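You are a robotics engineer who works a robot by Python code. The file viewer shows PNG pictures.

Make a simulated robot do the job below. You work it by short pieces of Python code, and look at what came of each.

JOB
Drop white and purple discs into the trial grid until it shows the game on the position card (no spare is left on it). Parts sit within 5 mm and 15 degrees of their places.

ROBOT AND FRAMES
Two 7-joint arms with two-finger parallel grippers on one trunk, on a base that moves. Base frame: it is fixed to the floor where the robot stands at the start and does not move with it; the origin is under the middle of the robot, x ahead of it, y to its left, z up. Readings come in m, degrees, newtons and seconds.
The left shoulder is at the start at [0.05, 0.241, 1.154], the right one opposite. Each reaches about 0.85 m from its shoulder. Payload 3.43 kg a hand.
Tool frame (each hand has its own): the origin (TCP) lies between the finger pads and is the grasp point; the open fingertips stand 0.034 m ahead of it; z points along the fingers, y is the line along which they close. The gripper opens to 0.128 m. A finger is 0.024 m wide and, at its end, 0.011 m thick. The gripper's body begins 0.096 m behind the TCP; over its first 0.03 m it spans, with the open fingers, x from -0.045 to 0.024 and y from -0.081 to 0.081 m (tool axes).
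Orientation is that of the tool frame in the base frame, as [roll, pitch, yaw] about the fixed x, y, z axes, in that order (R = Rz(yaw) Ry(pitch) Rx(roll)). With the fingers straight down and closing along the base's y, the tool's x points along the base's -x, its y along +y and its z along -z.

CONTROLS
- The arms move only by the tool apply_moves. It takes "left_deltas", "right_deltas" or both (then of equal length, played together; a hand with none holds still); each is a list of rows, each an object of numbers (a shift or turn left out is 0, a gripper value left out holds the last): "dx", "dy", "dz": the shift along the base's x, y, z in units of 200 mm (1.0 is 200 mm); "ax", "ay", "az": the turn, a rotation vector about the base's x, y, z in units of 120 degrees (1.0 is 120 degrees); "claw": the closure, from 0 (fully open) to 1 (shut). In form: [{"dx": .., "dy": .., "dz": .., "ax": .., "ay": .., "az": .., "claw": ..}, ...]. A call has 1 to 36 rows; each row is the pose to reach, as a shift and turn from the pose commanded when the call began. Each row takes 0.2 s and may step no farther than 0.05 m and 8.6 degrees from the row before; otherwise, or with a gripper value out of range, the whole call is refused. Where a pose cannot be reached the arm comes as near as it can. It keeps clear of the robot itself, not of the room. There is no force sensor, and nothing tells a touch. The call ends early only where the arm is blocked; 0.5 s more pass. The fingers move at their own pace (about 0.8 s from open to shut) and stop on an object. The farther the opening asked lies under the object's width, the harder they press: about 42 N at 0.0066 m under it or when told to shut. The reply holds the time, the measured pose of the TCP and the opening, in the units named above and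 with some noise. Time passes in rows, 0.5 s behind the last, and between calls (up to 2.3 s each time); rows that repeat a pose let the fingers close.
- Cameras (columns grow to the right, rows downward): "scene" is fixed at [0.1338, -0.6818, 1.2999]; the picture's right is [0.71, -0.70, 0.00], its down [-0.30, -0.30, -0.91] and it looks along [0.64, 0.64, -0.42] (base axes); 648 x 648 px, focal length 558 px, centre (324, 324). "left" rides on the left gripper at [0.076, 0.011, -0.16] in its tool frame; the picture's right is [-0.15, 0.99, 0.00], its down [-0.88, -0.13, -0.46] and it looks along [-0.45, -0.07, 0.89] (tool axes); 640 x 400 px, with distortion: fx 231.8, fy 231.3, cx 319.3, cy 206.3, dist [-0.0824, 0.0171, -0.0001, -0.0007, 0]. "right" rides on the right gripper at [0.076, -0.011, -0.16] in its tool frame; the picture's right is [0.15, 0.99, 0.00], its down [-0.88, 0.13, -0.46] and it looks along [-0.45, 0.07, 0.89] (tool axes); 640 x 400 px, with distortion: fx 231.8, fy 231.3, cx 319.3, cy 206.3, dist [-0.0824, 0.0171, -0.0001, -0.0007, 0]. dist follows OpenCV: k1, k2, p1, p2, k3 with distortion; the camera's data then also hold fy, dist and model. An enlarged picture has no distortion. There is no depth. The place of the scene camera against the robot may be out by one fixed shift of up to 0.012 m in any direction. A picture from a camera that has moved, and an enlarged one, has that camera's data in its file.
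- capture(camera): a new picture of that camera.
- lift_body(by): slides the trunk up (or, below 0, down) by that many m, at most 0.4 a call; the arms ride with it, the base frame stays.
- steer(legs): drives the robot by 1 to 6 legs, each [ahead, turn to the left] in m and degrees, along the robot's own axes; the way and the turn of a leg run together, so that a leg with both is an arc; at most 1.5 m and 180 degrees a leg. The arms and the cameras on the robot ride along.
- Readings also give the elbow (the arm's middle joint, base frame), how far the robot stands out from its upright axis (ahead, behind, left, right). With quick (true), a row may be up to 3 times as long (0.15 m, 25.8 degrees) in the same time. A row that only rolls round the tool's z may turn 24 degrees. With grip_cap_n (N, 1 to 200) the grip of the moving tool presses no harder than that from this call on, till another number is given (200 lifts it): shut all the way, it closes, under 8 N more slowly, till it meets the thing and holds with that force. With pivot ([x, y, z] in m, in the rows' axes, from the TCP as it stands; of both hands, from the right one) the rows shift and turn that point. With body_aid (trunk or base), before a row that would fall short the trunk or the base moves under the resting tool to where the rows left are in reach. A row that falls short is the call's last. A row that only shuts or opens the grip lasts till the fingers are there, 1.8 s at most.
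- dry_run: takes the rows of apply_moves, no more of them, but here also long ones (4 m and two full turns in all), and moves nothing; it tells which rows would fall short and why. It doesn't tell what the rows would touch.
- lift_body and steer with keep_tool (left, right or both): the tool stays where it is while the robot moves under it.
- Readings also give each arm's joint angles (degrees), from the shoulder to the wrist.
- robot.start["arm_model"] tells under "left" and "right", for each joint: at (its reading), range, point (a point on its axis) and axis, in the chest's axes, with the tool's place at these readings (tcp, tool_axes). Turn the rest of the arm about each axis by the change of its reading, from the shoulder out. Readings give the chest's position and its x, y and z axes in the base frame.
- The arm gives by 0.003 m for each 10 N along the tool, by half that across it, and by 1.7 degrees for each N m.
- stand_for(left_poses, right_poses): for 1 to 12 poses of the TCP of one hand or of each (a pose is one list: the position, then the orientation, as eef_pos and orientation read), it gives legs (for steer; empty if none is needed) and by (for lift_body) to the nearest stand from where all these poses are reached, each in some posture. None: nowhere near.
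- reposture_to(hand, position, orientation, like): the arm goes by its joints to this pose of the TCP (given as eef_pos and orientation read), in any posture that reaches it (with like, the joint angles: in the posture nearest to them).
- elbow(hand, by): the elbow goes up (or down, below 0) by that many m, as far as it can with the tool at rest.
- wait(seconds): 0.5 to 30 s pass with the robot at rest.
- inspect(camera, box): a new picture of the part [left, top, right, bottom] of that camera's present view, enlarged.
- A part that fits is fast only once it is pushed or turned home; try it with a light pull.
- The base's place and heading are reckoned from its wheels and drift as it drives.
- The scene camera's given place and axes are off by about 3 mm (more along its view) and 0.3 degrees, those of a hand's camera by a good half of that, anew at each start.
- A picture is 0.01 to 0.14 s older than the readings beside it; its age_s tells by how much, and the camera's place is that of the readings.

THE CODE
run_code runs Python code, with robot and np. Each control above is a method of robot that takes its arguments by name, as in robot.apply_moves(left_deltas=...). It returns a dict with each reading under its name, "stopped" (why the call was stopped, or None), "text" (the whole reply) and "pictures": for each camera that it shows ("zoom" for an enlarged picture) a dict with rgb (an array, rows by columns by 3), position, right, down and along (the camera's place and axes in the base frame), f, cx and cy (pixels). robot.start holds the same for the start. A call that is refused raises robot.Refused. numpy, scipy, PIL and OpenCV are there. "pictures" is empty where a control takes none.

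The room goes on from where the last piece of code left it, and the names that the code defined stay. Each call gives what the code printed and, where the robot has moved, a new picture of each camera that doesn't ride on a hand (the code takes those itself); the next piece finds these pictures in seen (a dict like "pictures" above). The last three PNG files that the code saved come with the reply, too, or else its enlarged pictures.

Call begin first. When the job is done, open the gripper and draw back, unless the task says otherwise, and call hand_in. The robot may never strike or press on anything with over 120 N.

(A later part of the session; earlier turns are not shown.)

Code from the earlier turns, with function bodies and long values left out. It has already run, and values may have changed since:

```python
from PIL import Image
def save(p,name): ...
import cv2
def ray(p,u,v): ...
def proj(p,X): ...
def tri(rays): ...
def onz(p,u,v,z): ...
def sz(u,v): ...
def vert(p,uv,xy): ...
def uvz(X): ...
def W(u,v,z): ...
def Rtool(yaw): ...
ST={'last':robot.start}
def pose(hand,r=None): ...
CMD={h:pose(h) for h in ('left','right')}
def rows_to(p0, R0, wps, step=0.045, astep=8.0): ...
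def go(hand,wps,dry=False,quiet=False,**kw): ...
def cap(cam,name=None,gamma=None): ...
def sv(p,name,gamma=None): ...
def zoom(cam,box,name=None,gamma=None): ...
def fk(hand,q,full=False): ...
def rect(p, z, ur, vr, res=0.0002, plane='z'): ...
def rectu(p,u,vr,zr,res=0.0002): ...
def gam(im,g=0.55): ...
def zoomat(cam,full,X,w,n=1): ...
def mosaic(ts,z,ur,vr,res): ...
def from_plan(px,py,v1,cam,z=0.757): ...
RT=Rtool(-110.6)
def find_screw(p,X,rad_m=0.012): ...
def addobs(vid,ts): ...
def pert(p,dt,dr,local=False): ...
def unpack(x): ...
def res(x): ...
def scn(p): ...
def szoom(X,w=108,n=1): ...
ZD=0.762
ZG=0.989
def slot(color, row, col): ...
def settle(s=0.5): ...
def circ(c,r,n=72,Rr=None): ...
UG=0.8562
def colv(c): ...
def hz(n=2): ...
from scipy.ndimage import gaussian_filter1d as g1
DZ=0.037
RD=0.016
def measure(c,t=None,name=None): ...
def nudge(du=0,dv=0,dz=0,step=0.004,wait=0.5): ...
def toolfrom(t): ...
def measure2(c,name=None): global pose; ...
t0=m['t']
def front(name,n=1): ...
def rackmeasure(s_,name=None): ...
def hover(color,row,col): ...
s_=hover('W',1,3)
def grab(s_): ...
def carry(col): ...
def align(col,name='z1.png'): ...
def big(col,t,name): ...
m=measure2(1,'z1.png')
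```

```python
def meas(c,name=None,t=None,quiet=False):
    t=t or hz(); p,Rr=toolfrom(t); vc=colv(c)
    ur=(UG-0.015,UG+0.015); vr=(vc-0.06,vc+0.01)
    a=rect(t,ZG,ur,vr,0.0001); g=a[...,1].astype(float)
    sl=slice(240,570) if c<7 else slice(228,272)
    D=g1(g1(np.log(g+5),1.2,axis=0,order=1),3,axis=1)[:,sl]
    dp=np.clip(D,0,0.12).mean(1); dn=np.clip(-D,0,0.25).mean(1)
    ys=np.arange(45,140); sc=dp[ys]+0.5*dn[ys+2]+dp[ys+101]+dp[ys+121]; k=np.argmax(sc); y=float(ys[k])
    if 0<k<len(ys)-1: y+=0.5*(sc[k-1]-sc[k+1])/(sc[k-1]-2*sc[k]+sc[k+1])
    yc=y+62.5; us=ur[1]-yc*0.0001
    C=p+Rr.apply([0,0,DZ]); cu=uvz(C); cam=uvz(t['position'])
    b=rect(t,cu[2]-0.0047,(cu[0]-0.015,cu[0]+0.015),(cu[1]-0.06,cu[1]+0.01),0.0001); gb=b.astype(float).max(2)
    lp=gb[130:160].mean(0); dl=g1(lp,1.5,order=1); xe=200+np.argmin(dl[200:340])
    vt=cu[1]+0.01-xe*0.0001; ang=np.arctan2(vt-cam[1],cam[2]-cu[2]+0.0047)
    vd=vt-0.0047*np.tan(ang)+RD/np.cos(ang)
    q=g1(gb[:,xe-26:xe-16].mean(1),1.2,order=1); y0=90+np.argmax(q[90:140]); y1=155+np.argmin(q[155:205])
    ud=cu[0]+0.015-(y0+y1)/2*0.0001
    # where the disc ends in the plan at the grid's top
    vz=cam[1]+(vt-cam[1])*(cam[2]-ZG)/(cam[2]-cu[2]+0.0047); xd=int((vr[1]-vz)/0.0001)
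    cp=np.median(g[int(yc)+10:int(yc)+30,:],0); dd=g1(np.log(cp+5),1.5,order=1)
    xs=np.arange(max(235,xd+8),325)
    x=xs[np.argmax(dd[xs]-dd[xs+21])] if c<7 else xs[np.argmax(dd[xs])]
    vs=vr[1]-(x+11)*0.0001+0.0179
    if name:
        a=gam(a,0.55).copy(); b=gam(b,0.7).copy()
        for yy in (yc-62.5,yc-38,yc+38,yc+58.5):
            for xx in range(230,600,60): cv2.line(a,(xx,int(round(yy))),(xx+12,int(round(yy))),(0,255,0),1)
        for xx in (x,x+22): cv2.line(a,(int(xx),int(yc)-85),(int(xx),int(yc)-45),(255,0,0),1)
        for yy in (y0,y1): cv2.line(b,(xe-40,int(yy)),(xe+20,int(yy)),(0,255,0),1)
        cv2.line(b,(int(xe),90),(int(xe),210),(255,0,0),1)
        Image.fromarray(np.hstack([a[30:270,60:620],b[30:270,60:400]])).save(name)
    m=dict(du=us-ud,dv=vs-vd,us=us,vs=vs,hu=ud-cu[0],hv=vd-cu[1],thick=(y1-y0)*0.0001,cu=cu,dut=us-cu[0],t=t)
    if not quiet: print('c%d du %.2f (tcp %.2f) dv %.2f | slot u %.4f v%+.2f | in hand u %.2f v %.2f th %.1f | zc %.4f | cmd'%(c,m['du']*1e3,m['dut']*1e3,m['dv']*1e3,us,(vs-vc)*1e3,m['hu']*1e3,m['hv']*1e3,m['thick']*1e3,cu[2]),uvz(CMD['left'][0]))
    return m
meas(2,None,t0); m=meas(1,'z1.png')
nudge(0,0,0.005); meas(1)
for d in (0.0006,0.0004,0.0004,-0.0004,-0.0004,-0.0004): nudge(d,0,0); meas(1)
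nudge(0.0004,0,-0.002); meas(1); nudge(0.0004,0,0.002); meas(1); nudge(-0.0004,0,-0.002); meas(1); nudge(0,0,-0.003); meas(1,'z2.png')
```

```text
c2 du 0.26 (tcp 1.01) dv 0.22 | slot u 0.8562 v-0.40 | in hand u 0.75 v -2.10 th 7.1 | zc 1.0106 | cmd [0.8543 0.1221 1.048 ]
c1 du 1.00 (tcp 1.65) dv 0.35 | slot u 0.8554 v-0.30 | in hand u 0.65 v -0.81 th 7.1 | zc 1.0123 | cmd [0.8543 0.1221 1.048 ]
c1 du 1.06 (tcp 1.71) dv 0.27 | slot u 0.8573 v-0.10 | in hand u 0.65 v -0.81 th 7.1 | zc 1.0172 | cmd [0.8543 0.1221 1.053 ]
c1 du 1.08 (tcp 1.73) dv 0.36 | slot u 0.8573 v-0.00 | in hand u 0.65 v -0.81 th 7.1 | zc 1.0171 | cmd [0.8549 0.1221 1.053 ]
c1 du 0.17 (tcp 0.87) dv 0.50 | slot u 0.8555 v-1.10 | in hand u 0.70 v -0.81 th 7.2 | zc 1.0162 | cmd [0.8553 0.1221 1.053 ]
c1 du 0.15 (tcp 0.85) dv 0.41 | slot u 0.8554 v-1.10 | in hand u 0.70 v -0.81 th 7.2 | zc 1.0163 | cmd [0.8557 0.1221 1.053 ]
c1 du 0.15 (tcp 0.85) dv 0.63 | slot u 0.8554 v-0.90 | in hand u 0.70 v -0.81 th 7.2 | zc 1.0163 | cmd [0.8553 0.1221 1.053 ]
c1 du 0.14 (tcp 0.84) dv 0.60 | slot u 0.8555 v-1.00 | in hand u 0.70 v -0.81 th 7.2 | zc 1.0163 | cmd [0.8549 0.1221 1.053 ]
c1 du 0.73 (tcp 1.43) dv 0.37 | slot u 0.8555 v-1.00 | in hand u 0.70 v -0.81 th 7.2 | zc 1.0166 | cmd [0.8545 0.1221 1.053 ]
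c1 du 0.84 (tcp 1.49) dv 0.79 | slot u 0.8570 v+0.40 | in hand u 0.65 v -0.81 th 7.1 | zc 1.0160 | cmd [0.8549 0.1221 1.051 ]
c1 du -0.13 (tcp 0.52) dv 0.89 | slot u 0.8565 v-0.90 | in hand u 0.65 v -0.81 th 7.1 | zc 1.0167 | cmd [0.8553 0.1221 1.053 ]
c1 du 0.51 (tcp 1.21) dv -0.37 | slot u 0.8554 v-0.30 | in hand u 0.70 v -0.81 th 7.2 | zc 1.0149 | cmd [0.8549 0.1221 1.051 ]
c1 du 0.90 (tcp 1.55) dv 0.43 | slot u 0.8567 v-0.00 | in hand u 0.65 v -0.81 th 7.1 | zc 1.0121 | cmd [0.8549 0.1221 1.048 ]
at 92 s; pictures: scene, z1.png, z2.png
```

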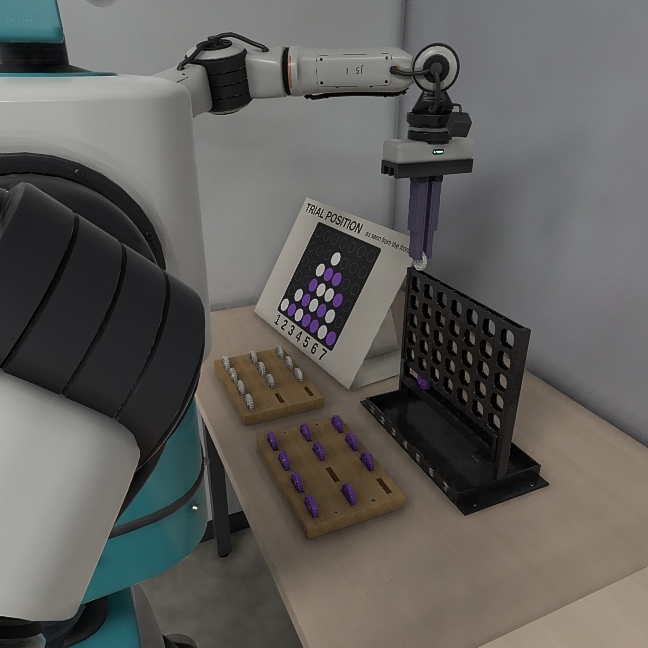

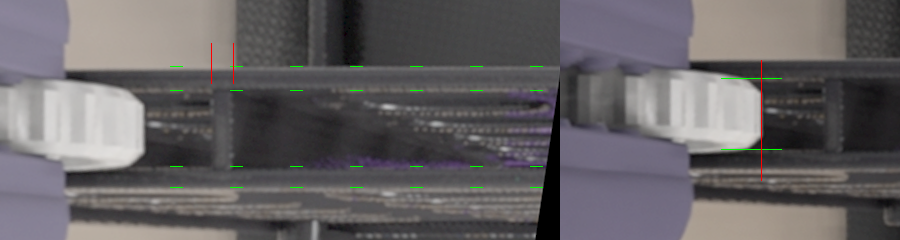

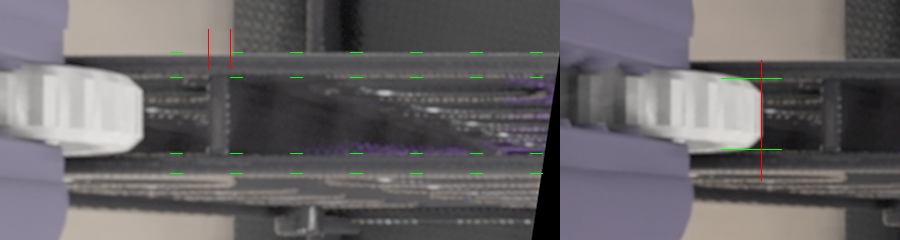

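```python
def goto_u(u,v,z,step=0.003):
    go('left',[(W(u,v,z),None,None,step)],quiet=True); return settle()
def insert(col,zs=(1.0495,1.046),name='z1.png'):
    ideal=[]
    def upd():
        m=meas(col,name); c=uvz(CMD['left'][0])
        assert abs(m['du'])<0.004 and abs(m['dv'])<0.005 and 0.006<m['thick']<0.008,'odd measure'
        ideal.append([c[0]+m['du']-0.0003,c[1]+m['dv']]); return m
    def est():
        I=np.array(ideal[-3:]); w=np.arange(1,len(I)+1.); return (I*w[:,None]).sum(0)/w.sum()
    m=upd()
    for z in zs: goto_u(*est(),z); m=upd()
    k=0
    while abs(m['du']-0.0003)>0.00035 or abs(m['dv'])>0.0012:
        k+=1; assert k<5,'not aligned'
        goto_u(*est(),1.049); m=upd(); goto_u(*est(),1.046); m=upd()
    c=uvz(CMD['left'][0]); c[:2]=0.5*c[:2]+0.5*est()
    goto_u(c[0],c[1],1.041,0.0025); m1=meas(col)
    assert abs(m1['hv']-m['hv'])<0.0004 and abs(m1['du']-0.0002)<0.0008,'touch?'
    goto_u(c[0],c[1],1.0345,0.0035); m2=meas(col,name)
    assert abs(m2['hv']-m['hv'])<0.0004 and abs(m2['du']-0.0001)<0.0008 and m2['cu'][2]<1.0005,'touch?'
    return m2
def release():
    go('left',[(None,None,0.8)],quiet=True); settle(0.5)
    go('left',[(CMD['left'][0]+W(0,0,0.048),None,None,0.02)],quiet=True)
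goto_u(0.8552,0.1223,1.053); m=insert(1)
sv(szoom(W(UG,colv(1),0.99)),'z2.png',0.6)
```

```text
c1 du 0.03 (tcp 0.68) dv 0.72 | slot u 0.8564 v-1.20 | in hand u 0.65 v -0.81 th 7.1 | zc 1.0171 | cmd [0.8552 0.1223 1.053 ]
c1 du 0.57 (tcp 1.22) dv -0.01 | slot u 0.8557 v+0.60 | in hand u 0.65 v -0.81 th 7.1 | zc 1.0146 | cmd [0.8549 0.123  1.0495]
c1 du 0.46 (tcp 1.11) dv -0.41 | slot u 0.8558 v-0.30 | in hand u 0.65 v -0.81 th 7.1 | zc 1.0103 | cmd [0.8551 0.123  1.046 ]
c1 du 0.36 (tcp 1.06) dv -0.86 | slot u 0.8547 v-2.00 | in hand u 0.70 v -0.81 th 7.2 | zc 1.0047 | cmd [0.8551 0.1229 1.041 ]
c1 du 0.02 (tcp 1.02) dv 0.20 | slot u 0.8552 v-1.60 | in hand u 1.00 v -0.81 th 6.6 | zc 0.9993 | cmd [0.8551 0.1229 1.0345]
at 98 s; pictures: scene, z1.png, z2.png
```

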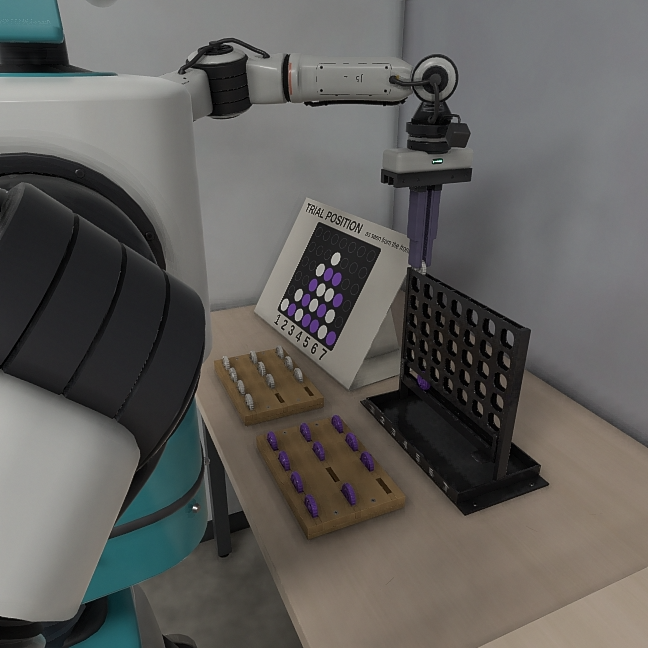

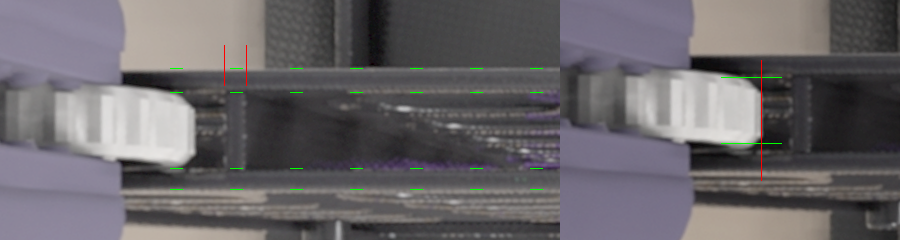

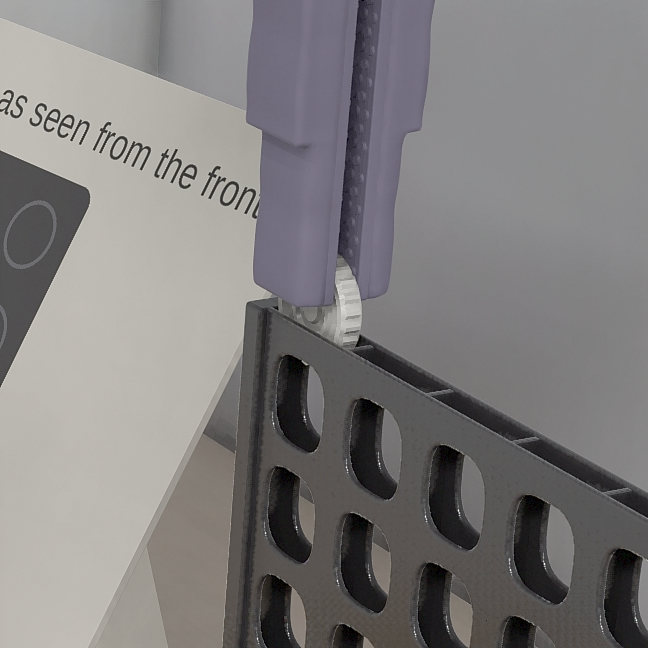

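```python
release(); front('z3.png')
def fetch_insert(color,row,k,col):
    s_=hover(color,row,k); grab(s_); carry(col); m=insert(col)
    return m
m=fetch_insert('P',1,1,4); sv(szoom(W(UG,colv(4),0.99)),'z2.png',0.6)
```

```text
rack: disc-tool u 0.47 v -2.11 len 33.3 | disc-nominal u -0.25 v -1.35
held 0.0054 0.0054
c4 du 0.71 (tcp 1.51) dv 0.06 | slot u 0.8555 v-0.50 | in hand u 0.80 v -0.91 th 7.0 | zc 1.0167 | cmd [0.8554 0.0148 1.053 ]
c4 du 0.33 (tcp 1.08) dv 0.15 | slot u 0.8574 v-1.40 | in hand u 0.75 v -0.81 th 7.1 | zc 1.0125 | cmd [0.8558 0.0148 1.0495]
c4 du -0.53 (tcp 0.22) dv 0.53 | slot u 0.8556 v-0.70 | in hand u 0.75 v -0.81 th 7.1 | zc 1.0103 | cmd [0.8558 0.0149 1.046 ]
c4 du 0.28 (tcp 1.03) dv 0.16 | slot u 0.8557 v-0.80 | in hand u 0.75 v -0.91 th 7.1 | zc 1.0120 | cmd [0.8554 0.0152 1.049 ]
c4 du 0.35 (tcp 1.10) dv -0.28 | slot u 0.8556 v-1.70 | in hand u 0.75 v -0.81 th 7.1 | zc 1.0093 | cmd [0.8553 0.0153 1.046 ]
c4 du 0.31 (tcp 1.06) dv 0.40 | slot u 0.8559 v+0.00 | in hand u 0.75 v -0.91 th 7.1 | zc 1.0045 | cmd [0.8553 0.0153 1.041 ]
c4 du -0.33 (tcp 0.67) dv -0.23 | slot u 0.8568 v-0.40 | in hand u 1.00 v -0.81 th 6.6 | zc 0.9985 | cmd [0.8553 0.0153 1.0345]
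at 120 s; pictures: scene, z3.png, z1.png, z2.png
```

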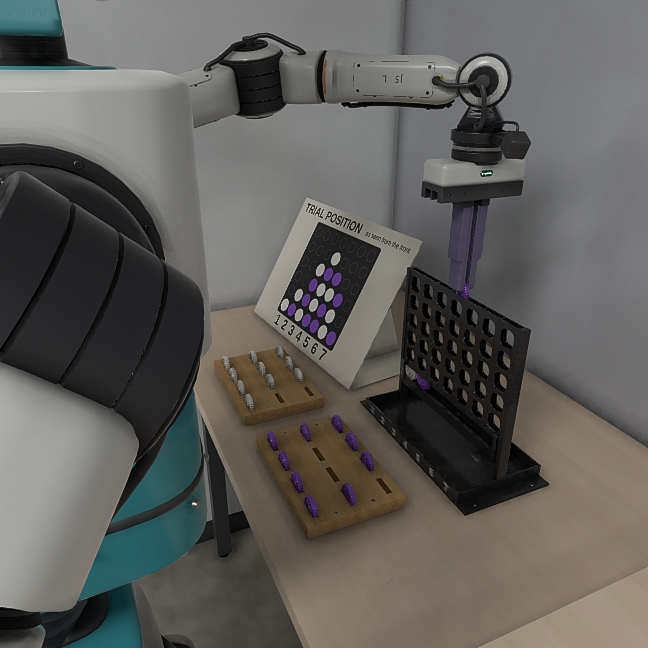

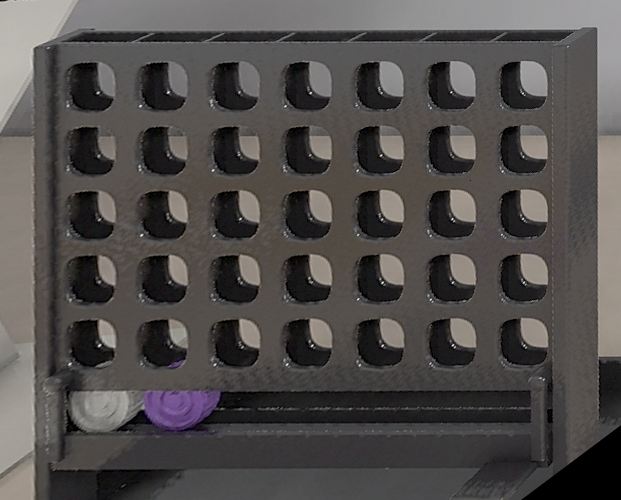

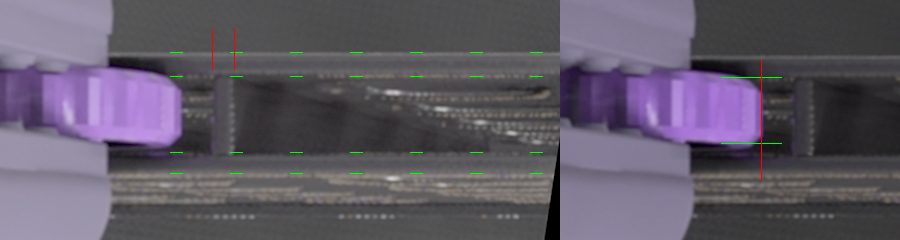

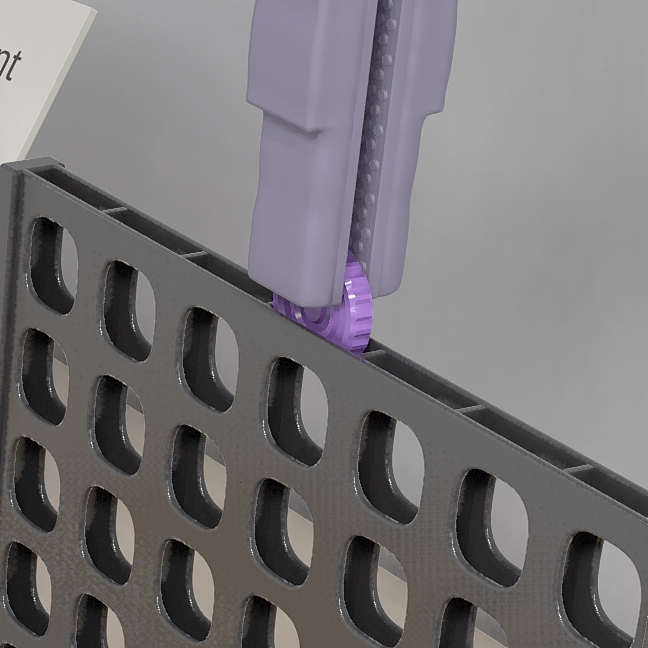

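```python
def step(color,row,k,col):
    release(); front('z3.png')
    m=fetch_insert(color,row,k,col); sv(szoom(W(UG,0.012,0.97),150),'z2.png',0.6)
step('W',1,2,3)
```

```text
rack: disc-tool u 1.21 v -2.29 len 33.1 | disc-nominal u -0.05 v -1.55
held 0.0055 0.0055
c3 du 0.03 (tcp 0.78) dv -1.27 | slot u 0.8571 v-1.20 | in hand u 0.75 v 0.49 th 7.1 | zc 1.0166 | cmd [0.8554 0.0505 1.053 ]
c3 du 0.31 (tcp 1.11) dv -0.68 | slot u 0.8549 v-1.30 | in hand u 0.80 v 0.59 th 7.2 | zc 1.0121 | cmd [0.8551 0.0493 1.0495]
c3 du -0.25 (tcp 0.50) dv 0.59 | slot u 0.8561 v-1.00 | in hand u 0.75 v 0.49 th 7.1 | zc 1.0090 | cmd [0.8551 0.0488 1.046 ]
c3 du 0.23 (tcp 0.98) dv 0.48 | slot u 0.8573 v-1.20 | in hand u 0.75 v 0.59 th 7.1 | zc 1.0118 | cmd [0.8549 0.0491 1.049 ]
c3 du 0.22 (tcp 0.97) dv 0.38 | slot u 0.8552 v-0.70 | in hand u 0.75 v 0.59 th 7.1 | zc 1.0100 | cmd [0.8548 0.0494 1.046 ]
c3 du 0.35 (tcp 1.10) dv 0.63 | slot u 0.8561 v-0.80 | in hand u 0.75 v 0.49 th 7.1 | zc 1.0057 | cmd [0.8547 0.0495 1.041 ]
c3 du 0.74 (tcp 1.64) dv 0.25 | slot u 0.8558 v-1.30 | in hand u 0.90 v 0.49 th 7.0 | zc 0.9986 | cmd [0.8547 0.0495 1.0345]
at 143 s; pictures: scene, z3.png, z1.png, z2.png
```

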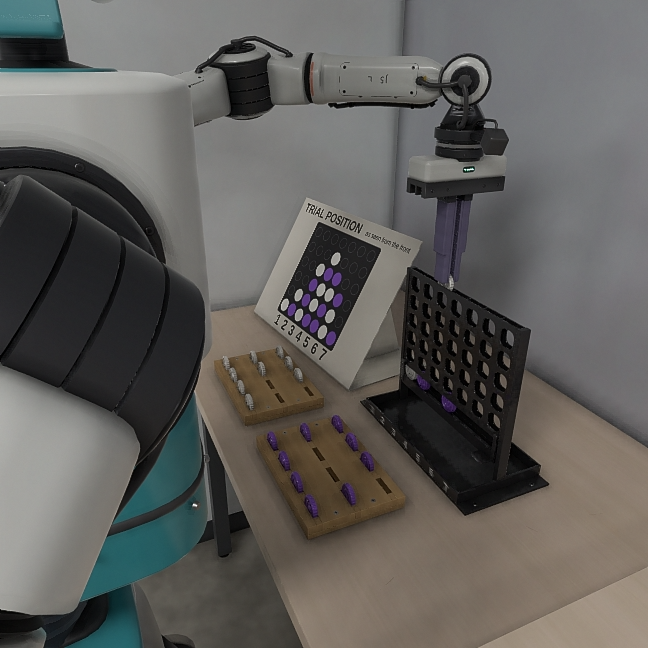

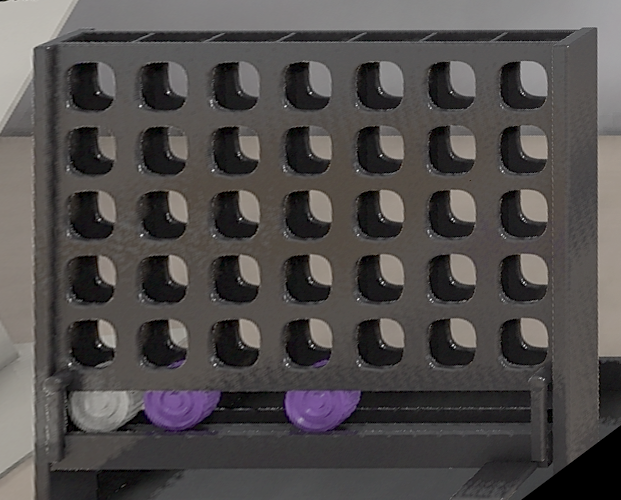

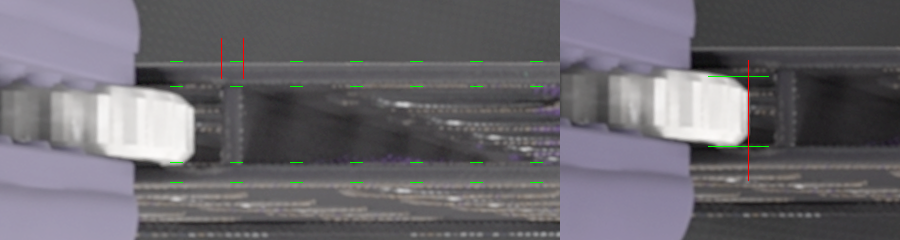

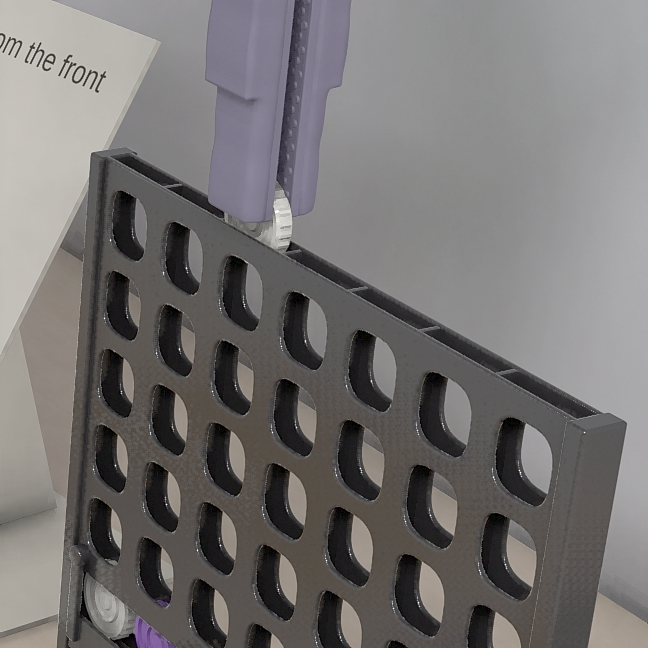

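```python
step('P',1,0,5)
```

```text
rack: disc-tool u 1.66 v 0.26 len 33.5 | disc-nominal u -1.05 v 0.25
held 0.0055 0.0055
c5 du 1.30 (tcp 2.10) dv 0.89 | slot u 0.8567 v-0.90 | in hand u 0.80 v -0.81 th 7.2 | zc 1.0170 | cmd [ 0.8554 -0.0211  1.053 ]
c5 du 0.10 (tcp 0.80) dv -0.40 | slot u 0.8577 v+0.10 | in hand u 0.70 v -0.81 th 7.2 | zc 1.0141 | cmd [ 0.8564 -0.0202  1.0495]
c5 du -0.02 (tcp 0.68) dv -0.42 | slot u 0.8553 v+0.10 | in hand u 0.70 v -0.81 th 7.2 | zc 1.0096 | cmd [ 0.8563 -0.0204  1.046 ]
c5 du 0.07 (tcp 0.87) dv -0.12 | slot u 0.8562 v-1.30 | in hand u 0.80 v -0.81 th 7.2 | zc 1.0057 | cmd [ 0.8562 -0.0205  1.041 ]
c5 du 0.33 (tcp 1.38) dv -0.50 | slot u 0.8573 v-0.30 | in hand u 1.05 v -0.71 th 6.5 | zc 0.9977 | cmd [ 0.8562 -0.0205  1.0345]
at 163 s; pictures: scene, z3.png, z1.png, z2.png
```

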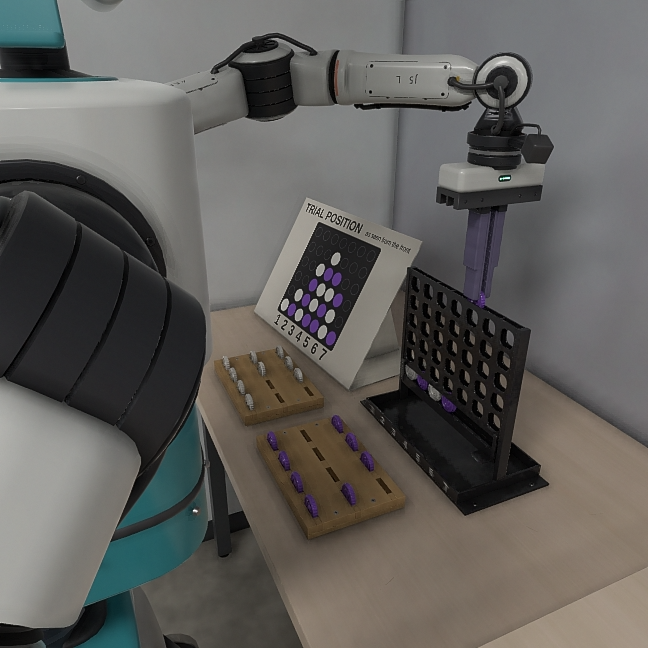

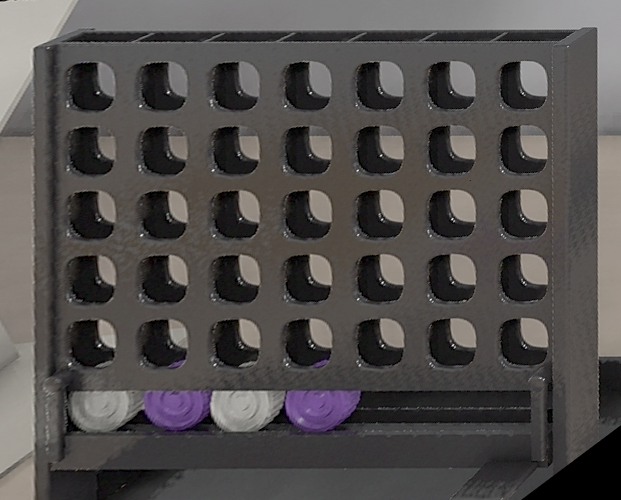

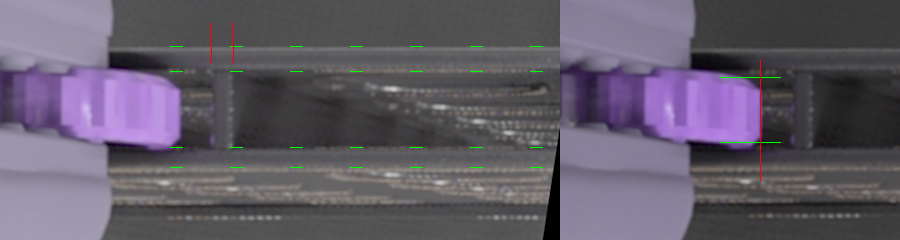

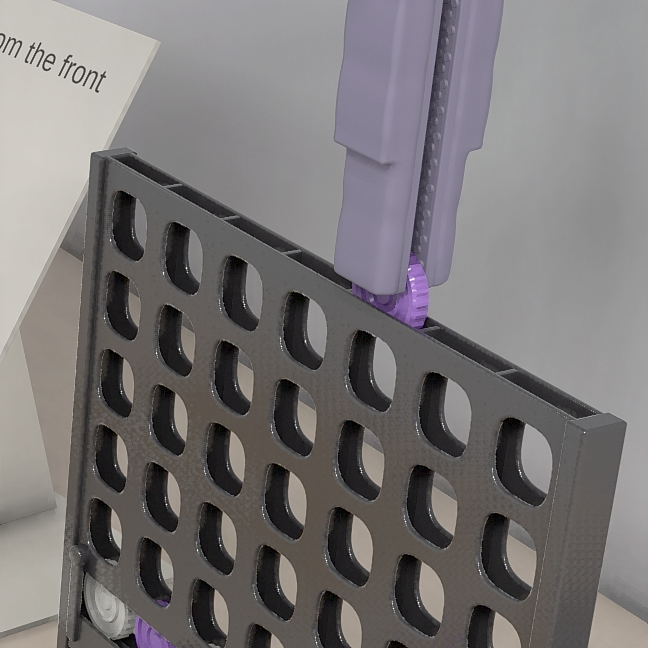

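```python
step('W',1,1,6)
```

```text
rack: disc-tool u 0.03 v -1.21 len 33.1 | disc-nominal u 0.75 v -3.05
held 0.0054 0.0054
c6 du 0.63 (tcp 1.43) dv 1.36 | slot u 0.8571 v+0.00 | in hand u 0.80 v -1.11 th 7.0 | zc 1.0174 | cmd [ 0.8554 -0.0568  1.053 ]
c6 du -0.34 (tcp 0.51) dv -0.07 | slot u 0.8558 v-0.50 | in hand u 0.85 v -1.11 th 7.1 | zc 1.0131 | cmd [ 0.8557 -0.0555  1.0495]
c6 du 0.14 (tcp 0.99) dv -0.69 | slot u 0.8560 v-0.10 | in hand u 0.85 v -1.01 th 7.1 | zc 1.0089 | cmd [ 0.8553 -0.0555  1.046 ]
c6 du 0.30 (tcp 1.05) dv 0.07 | slot u 0.8575 v+0.00 | in hand u 0.75 v -1.10 th 7.1 | zc 1.0058 | cmd [ 0.8553 -0.0557  1.041 ]
c6 du 0.37 (tcp 1.17) dv 0.38 | slot u 0.8562 v+0.40 | in hand u 0.80 v -1.10 th 7.0 | zc 0.9997 | cmd [ 0.8553 -0.0557  1.0345]
at 185 s; pictures: scene, z3.png, z1.png, z2.png
```

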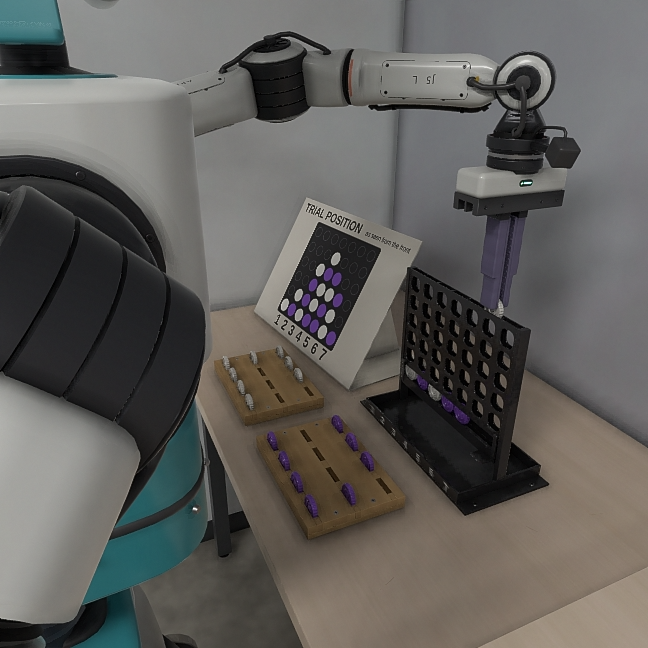

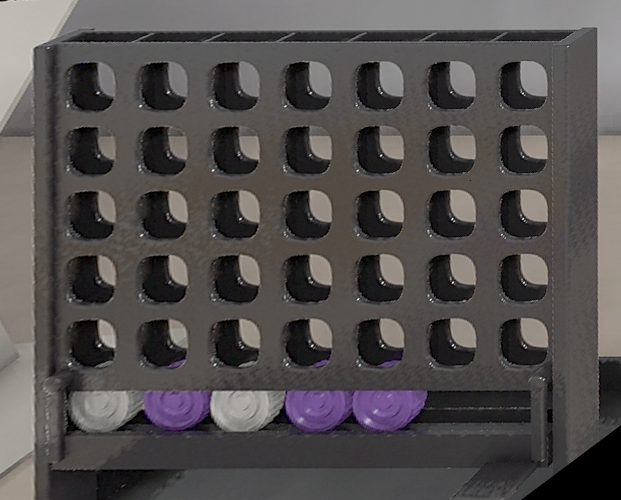

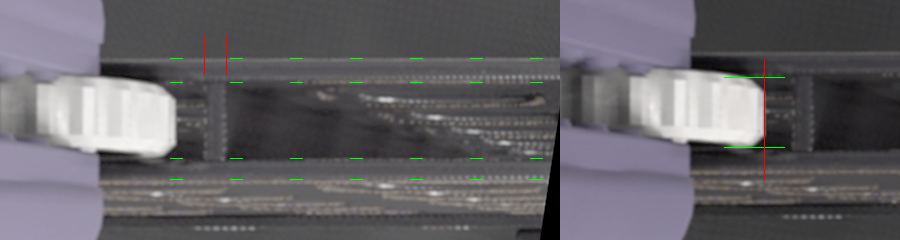

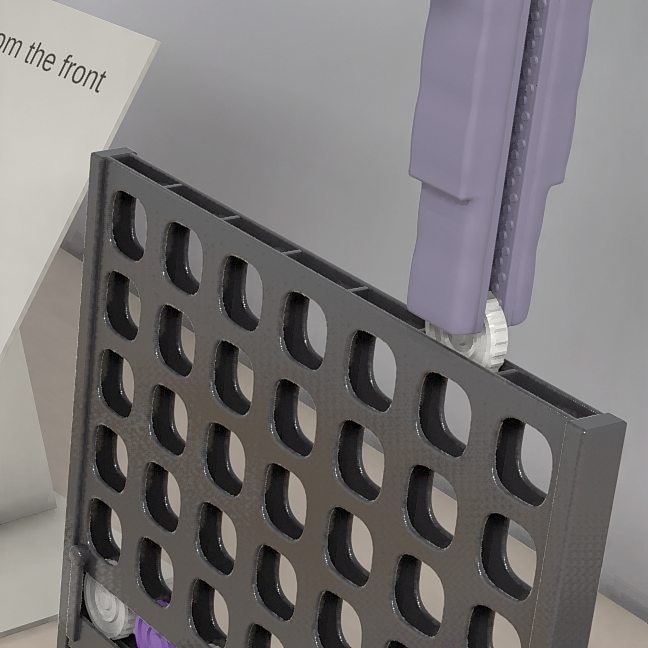

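```python
release(); front('z3.png')
s_=hover('P',1,3); grab(s_); carry(7); m=meas(7,'z1.png'); big(7,m['t'],'z2.png')
```

```text
rack: disc-tool u 1.66 v -2.12 len 33.6 | disc-nominal u 0.25 v -2.10
held 0.0056 0.0055
c7 du 1.24 (tcp 1.89) dv 0.62 | slot u 0.8564 v+0.80 | in hand u 0.65 v -0.31 th 7.1 | zc 1.0181 | cmd [ 0.8554 -0.0926  1.053 ]
at 199 s; pictures: scene, z3.png, z1.png, z2.png
```

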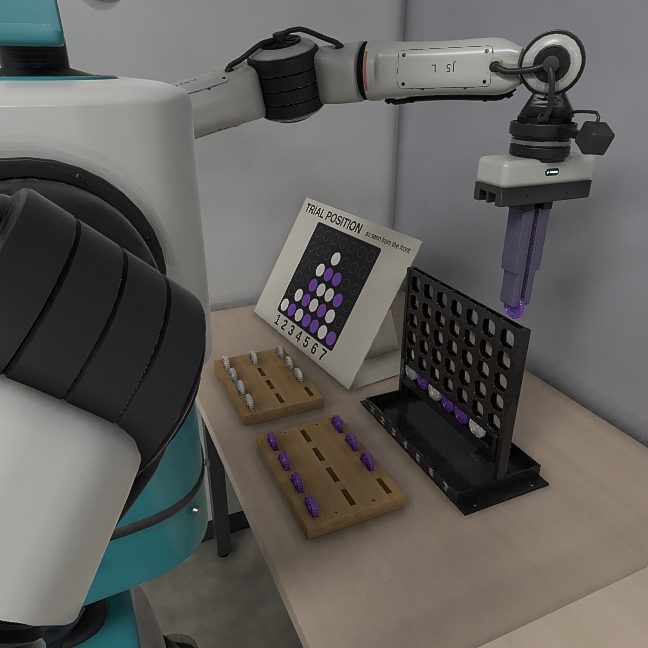

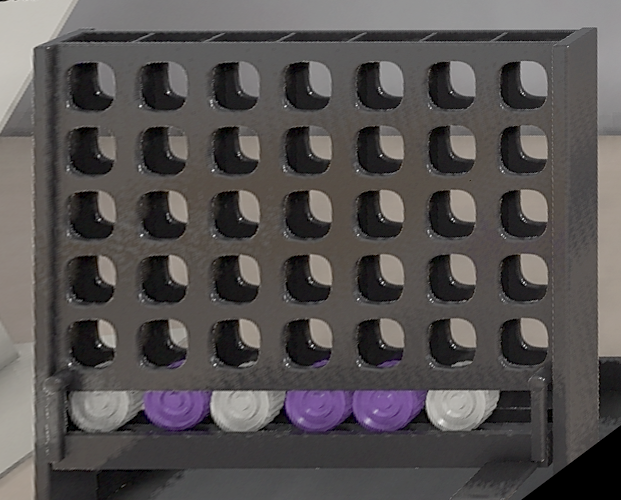

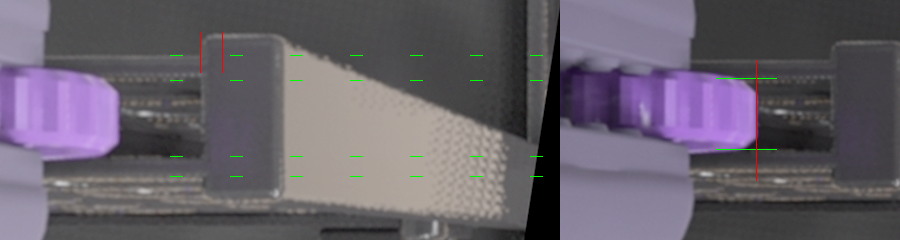

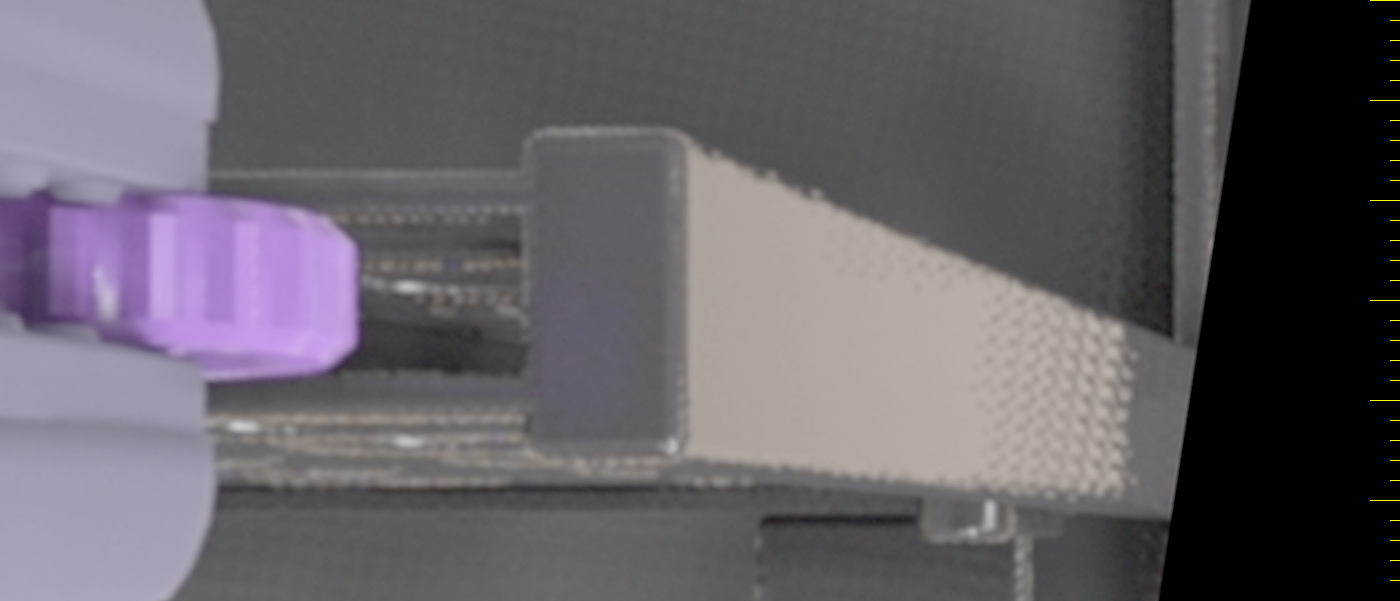

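```python
try:
    m=insert(7)
finally:
    sv(szoom(W(UG,0.012,0.97),150),'z2.png',0.6)
```

```text
c7 du 1.28 (tcp 1.88) dv 2.42 | slot u 0.8564 v+2.60 | in hand u 0.60 v -0.31 th 7.2 | zc 1.0181 | cmd [ 0.8554 -0.0926  1.053 ]
c7 du 0.05 (tcp 0.65) dv -2.82 | slot u 0.8576 v+0.40 | in hand u 0.60 v -0.31 th 7.2 | zc 1.0140 | cmd [ 0.8564 -0.0902  1.0495]
c7 du -0.02 (tcp 0.63) dv -1.53 | slot u 0.8565 v-0.00 | in hand u 0.65 v -0.31 th 7.1 | zc 1.0097 | cmd [ 0.8562 -0.0921  1.046 ]
c7 du -0.29 (tcp 0.36) dv 0.49 | slot u 0.8566 v-0.10 | in hand u 0.65 v -0.31 th 7.1 | zc 1.0141 | cmd [ 0.856  -0.0929  1.049 ]
c7 du -0.18 (tcp 0.47) dv 0.05 | slot u 0.8557 v-1.40 | in hand u 0.65 v -0.31 th 7.1 | zc 1.0098 | cmd [ 0.8557 -0.0929  1.046 ]
c7 du 0.33 (tcp 1.03) dv -0.16 | slot u 0.8557 v+0.30 | in hand u 0.70 v -0.31 th 7.2 | zc 1.0130 | cmd [ 0.8554 -0.0928  1.049 ]
c7 du 0.32 (tcp 0.97) dv -0.44 | slot u 0.8562 v-0.30 | in hand u 0.65 v -0.31 th 7.1 | zc 1.0105 | cmd [ 0.8554 -0.0929  1.046 ]
c7 du 0.37 (tcp 1.07) dv -0.50 | slot u 0.8573 v-0.30 | in hand u 0.70 v -0.31 th 7.2 | zc 1.0046 | cmd [ 0.8554 -0.093   1.041 ]
c7 du 0.34 (tcp 1.29) dv -0.06 | slot u 0.8577 v-0.50 | in hand u 0.95 v -0.31 th 6.5 | zc 0.9995 | cmd [ 0.8554 -0.093   1.0345]
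at 209 s; pictures: scene, z1.png, z2.png
```

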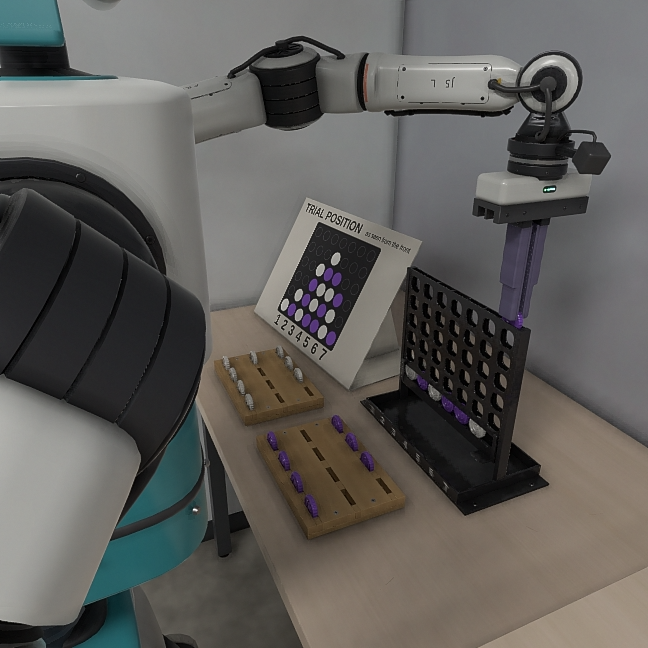

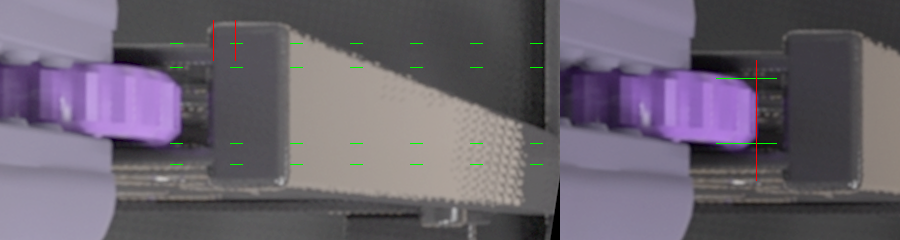

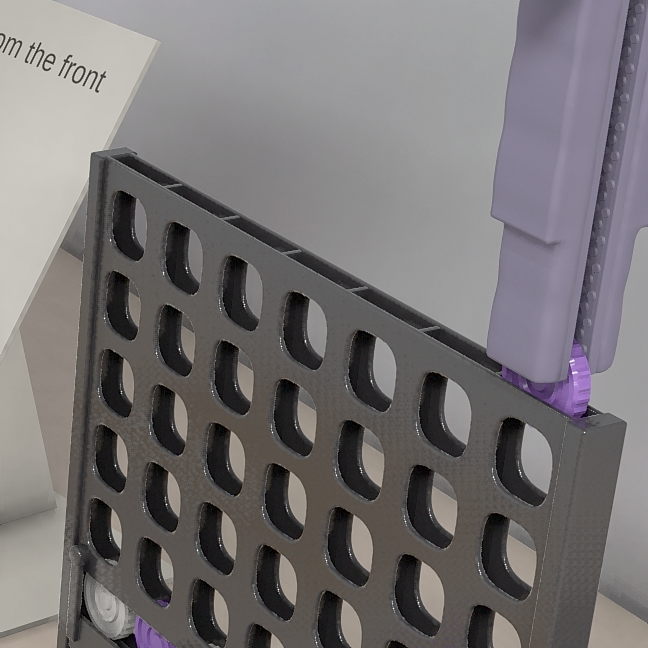

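```python
step('W',1,0,2)
```

```text
rack: disc-tool u 0.54 v -1.85 len 33.2 | disc-nominal u -0.85 v -1.20
held 0.0053 0.0053
c2 du -0.16 (tcp 0.59) dv 0.71 | slot u 0.8565 v-0.20 | in hand u 0.75 v -0.71 th 7.1 | zc 1.0176 | cmd [0.8554 0.0863 1.053 ]
c2 du -0.09 (tcp 0.71) dv -0.35 | slot u 0.8570 v+0.40 | in hand u 0.80 v -0.71 th 7.0 | zc 1.0144 | cmd [0.8549 0.0871 1.0495]
c2 du 0.84 (tcp 1.59) dv -0.87 | slot u 0.8556 v-0.50 | in hand u 0.75 v -0.71 th 7.1 | zc 1.0111 | cmd [0.8547 0.0868 1.046 ]
c2 du 0.55 (tcp 1.30) dv 0.09 | slot u 0.8553 v-0.50 | in hand u 0.75 v -0.71 th 7.1 | zc 1.0130 | cmd [0.855  0.0864 1.049 ]
c2 du 0.47 (tcp 1.22) dv -0.03 | slot u 0.8566 v-1.00 | in hand u 0.75 v -0.71 th 7.1 | zc 1.0103 | cmd [0.8551 0.0863 1.046 ]
c2 du 0.49 (tcp 1.29) dv -0.07 | slot u 0.8554 v-0.80 | in hand u 0.80 v -0.71 th 7.2 | zc 1.0048 | cmd [0.8552 0.0863 1.041 ]
c2 du 0.18 (tcp 1.18) dv 0.24 | slot u 0.8560 v-0.40 | in hand u 1.00 v -0.71 th 6.6 | zc 0.9987 | cmd [0.8552 0.0863 1.0345]
at 233 s; pictures: scene, z3.png, z1.png, z2.png
```

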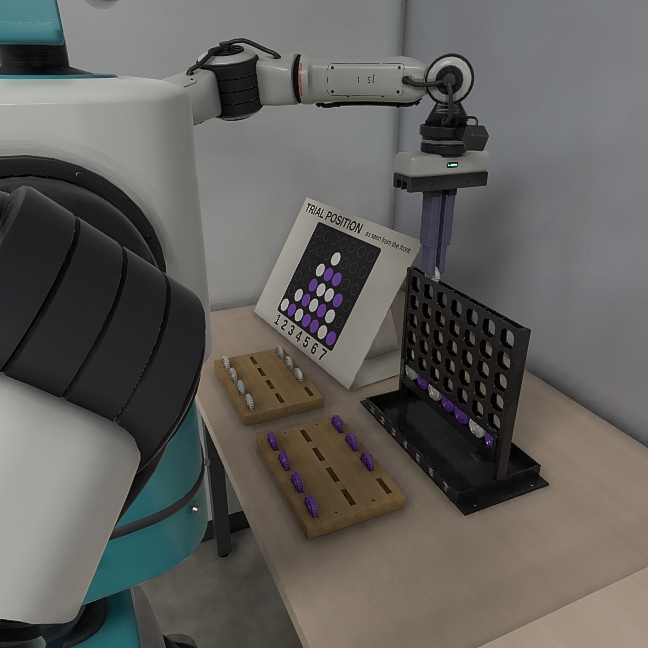

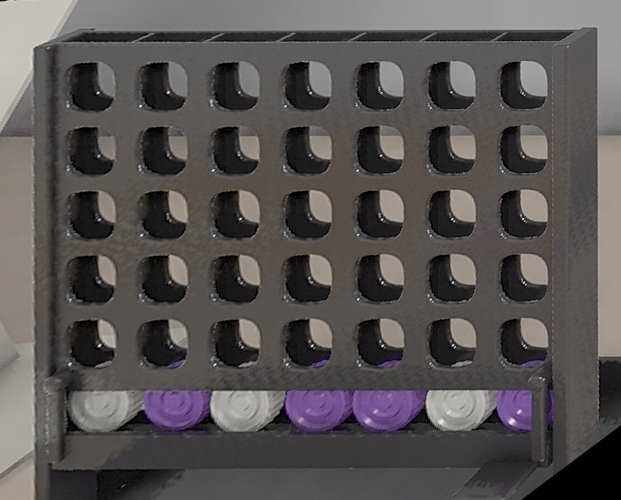

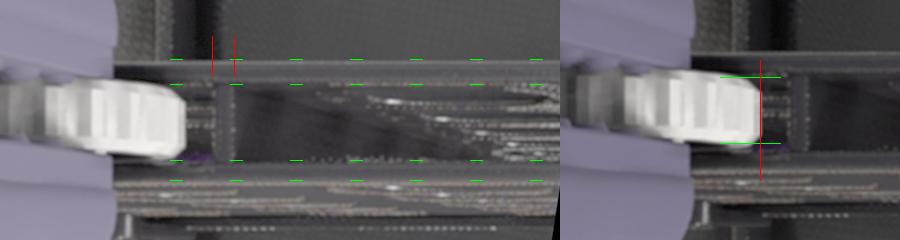

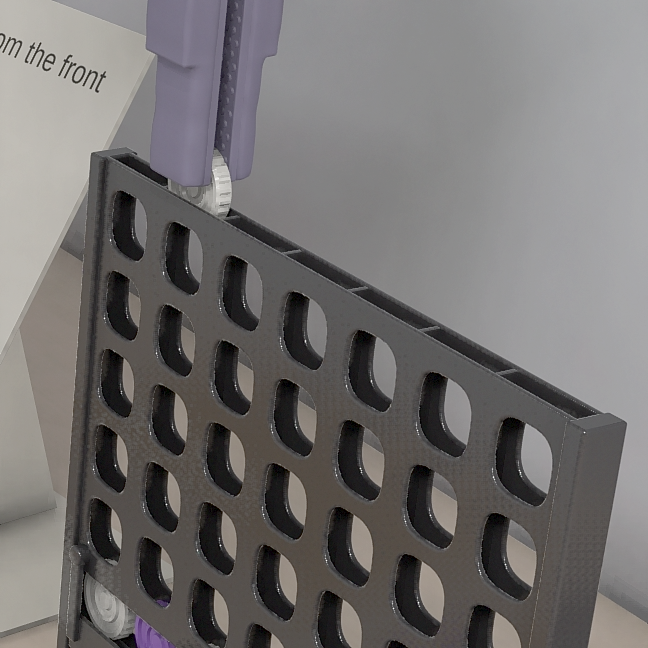

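```python
step('P',2,2,3)
```

```text
rack: disc-tool u 0.88 v -2.34 len 33.5 | disc-nominal u -0.95 v -2.35
held 0.0056 0.0056
c3 du 0.46 (tcp 1.16) dv -0.39 | slot u 0.8561 v+0.50 | in hand u 0.70 v -0.31 th 7.0 | zc 1.0175 | cmd [0.8554 0.0505 1.053 ]
c3 du 0.25 (tcp 0.95) dv 0.84 | slot u 0.8556 v+0.30 | in hand u 0.70 v -0.31 th 7.0 | zc 1.0145 | cmd [0.8556 0.0502 1.0495]
c3 du -0.23 (tcp 0.47) dv -0.42 | slot u 0.8559 v-1.40 | in hand u 0.70 v -0.31 th 7.0 | zc 1.0100 | cmd [0.8555 0.0507 1.046 ]
c3 du -0.28 (tcp 0.42) dv -0.46 | slot u 0.8569 v-0.90 | in hand u 0.70 v -0.31 th 7.0 | zc 1.0132 | cmd [0.8553 0.0505 1.049 ]
c3 du -0.02 (tcp 0.63) dv -0.01 | slot u 0.8557 v-1.10 | in hand u 0.65 v -0.31 th 7.1 | zc 1.0105 | cmd [0.8549 0.0503 1.046 ]
c3 du 0.07 (tcp 0.77) dv 0.28 | slot u 0.8562 v-1.90 | in hand u 0.70 v -0.31 th 7.0 | zc 1.0052 | cmd [0.8548 0.0502 1.041 ]
c3 du -0.06 (tcp 0.89) dv 0.58 | slot u 0.8565 v-0.50 | in hand u 0.95 v -0.31 th 6.5 | zc 0.9991 | cmd [0.8548 0.0502 1.0345]
at 255 s; pictures: scene, z3.png, z1.png, z2.png
```

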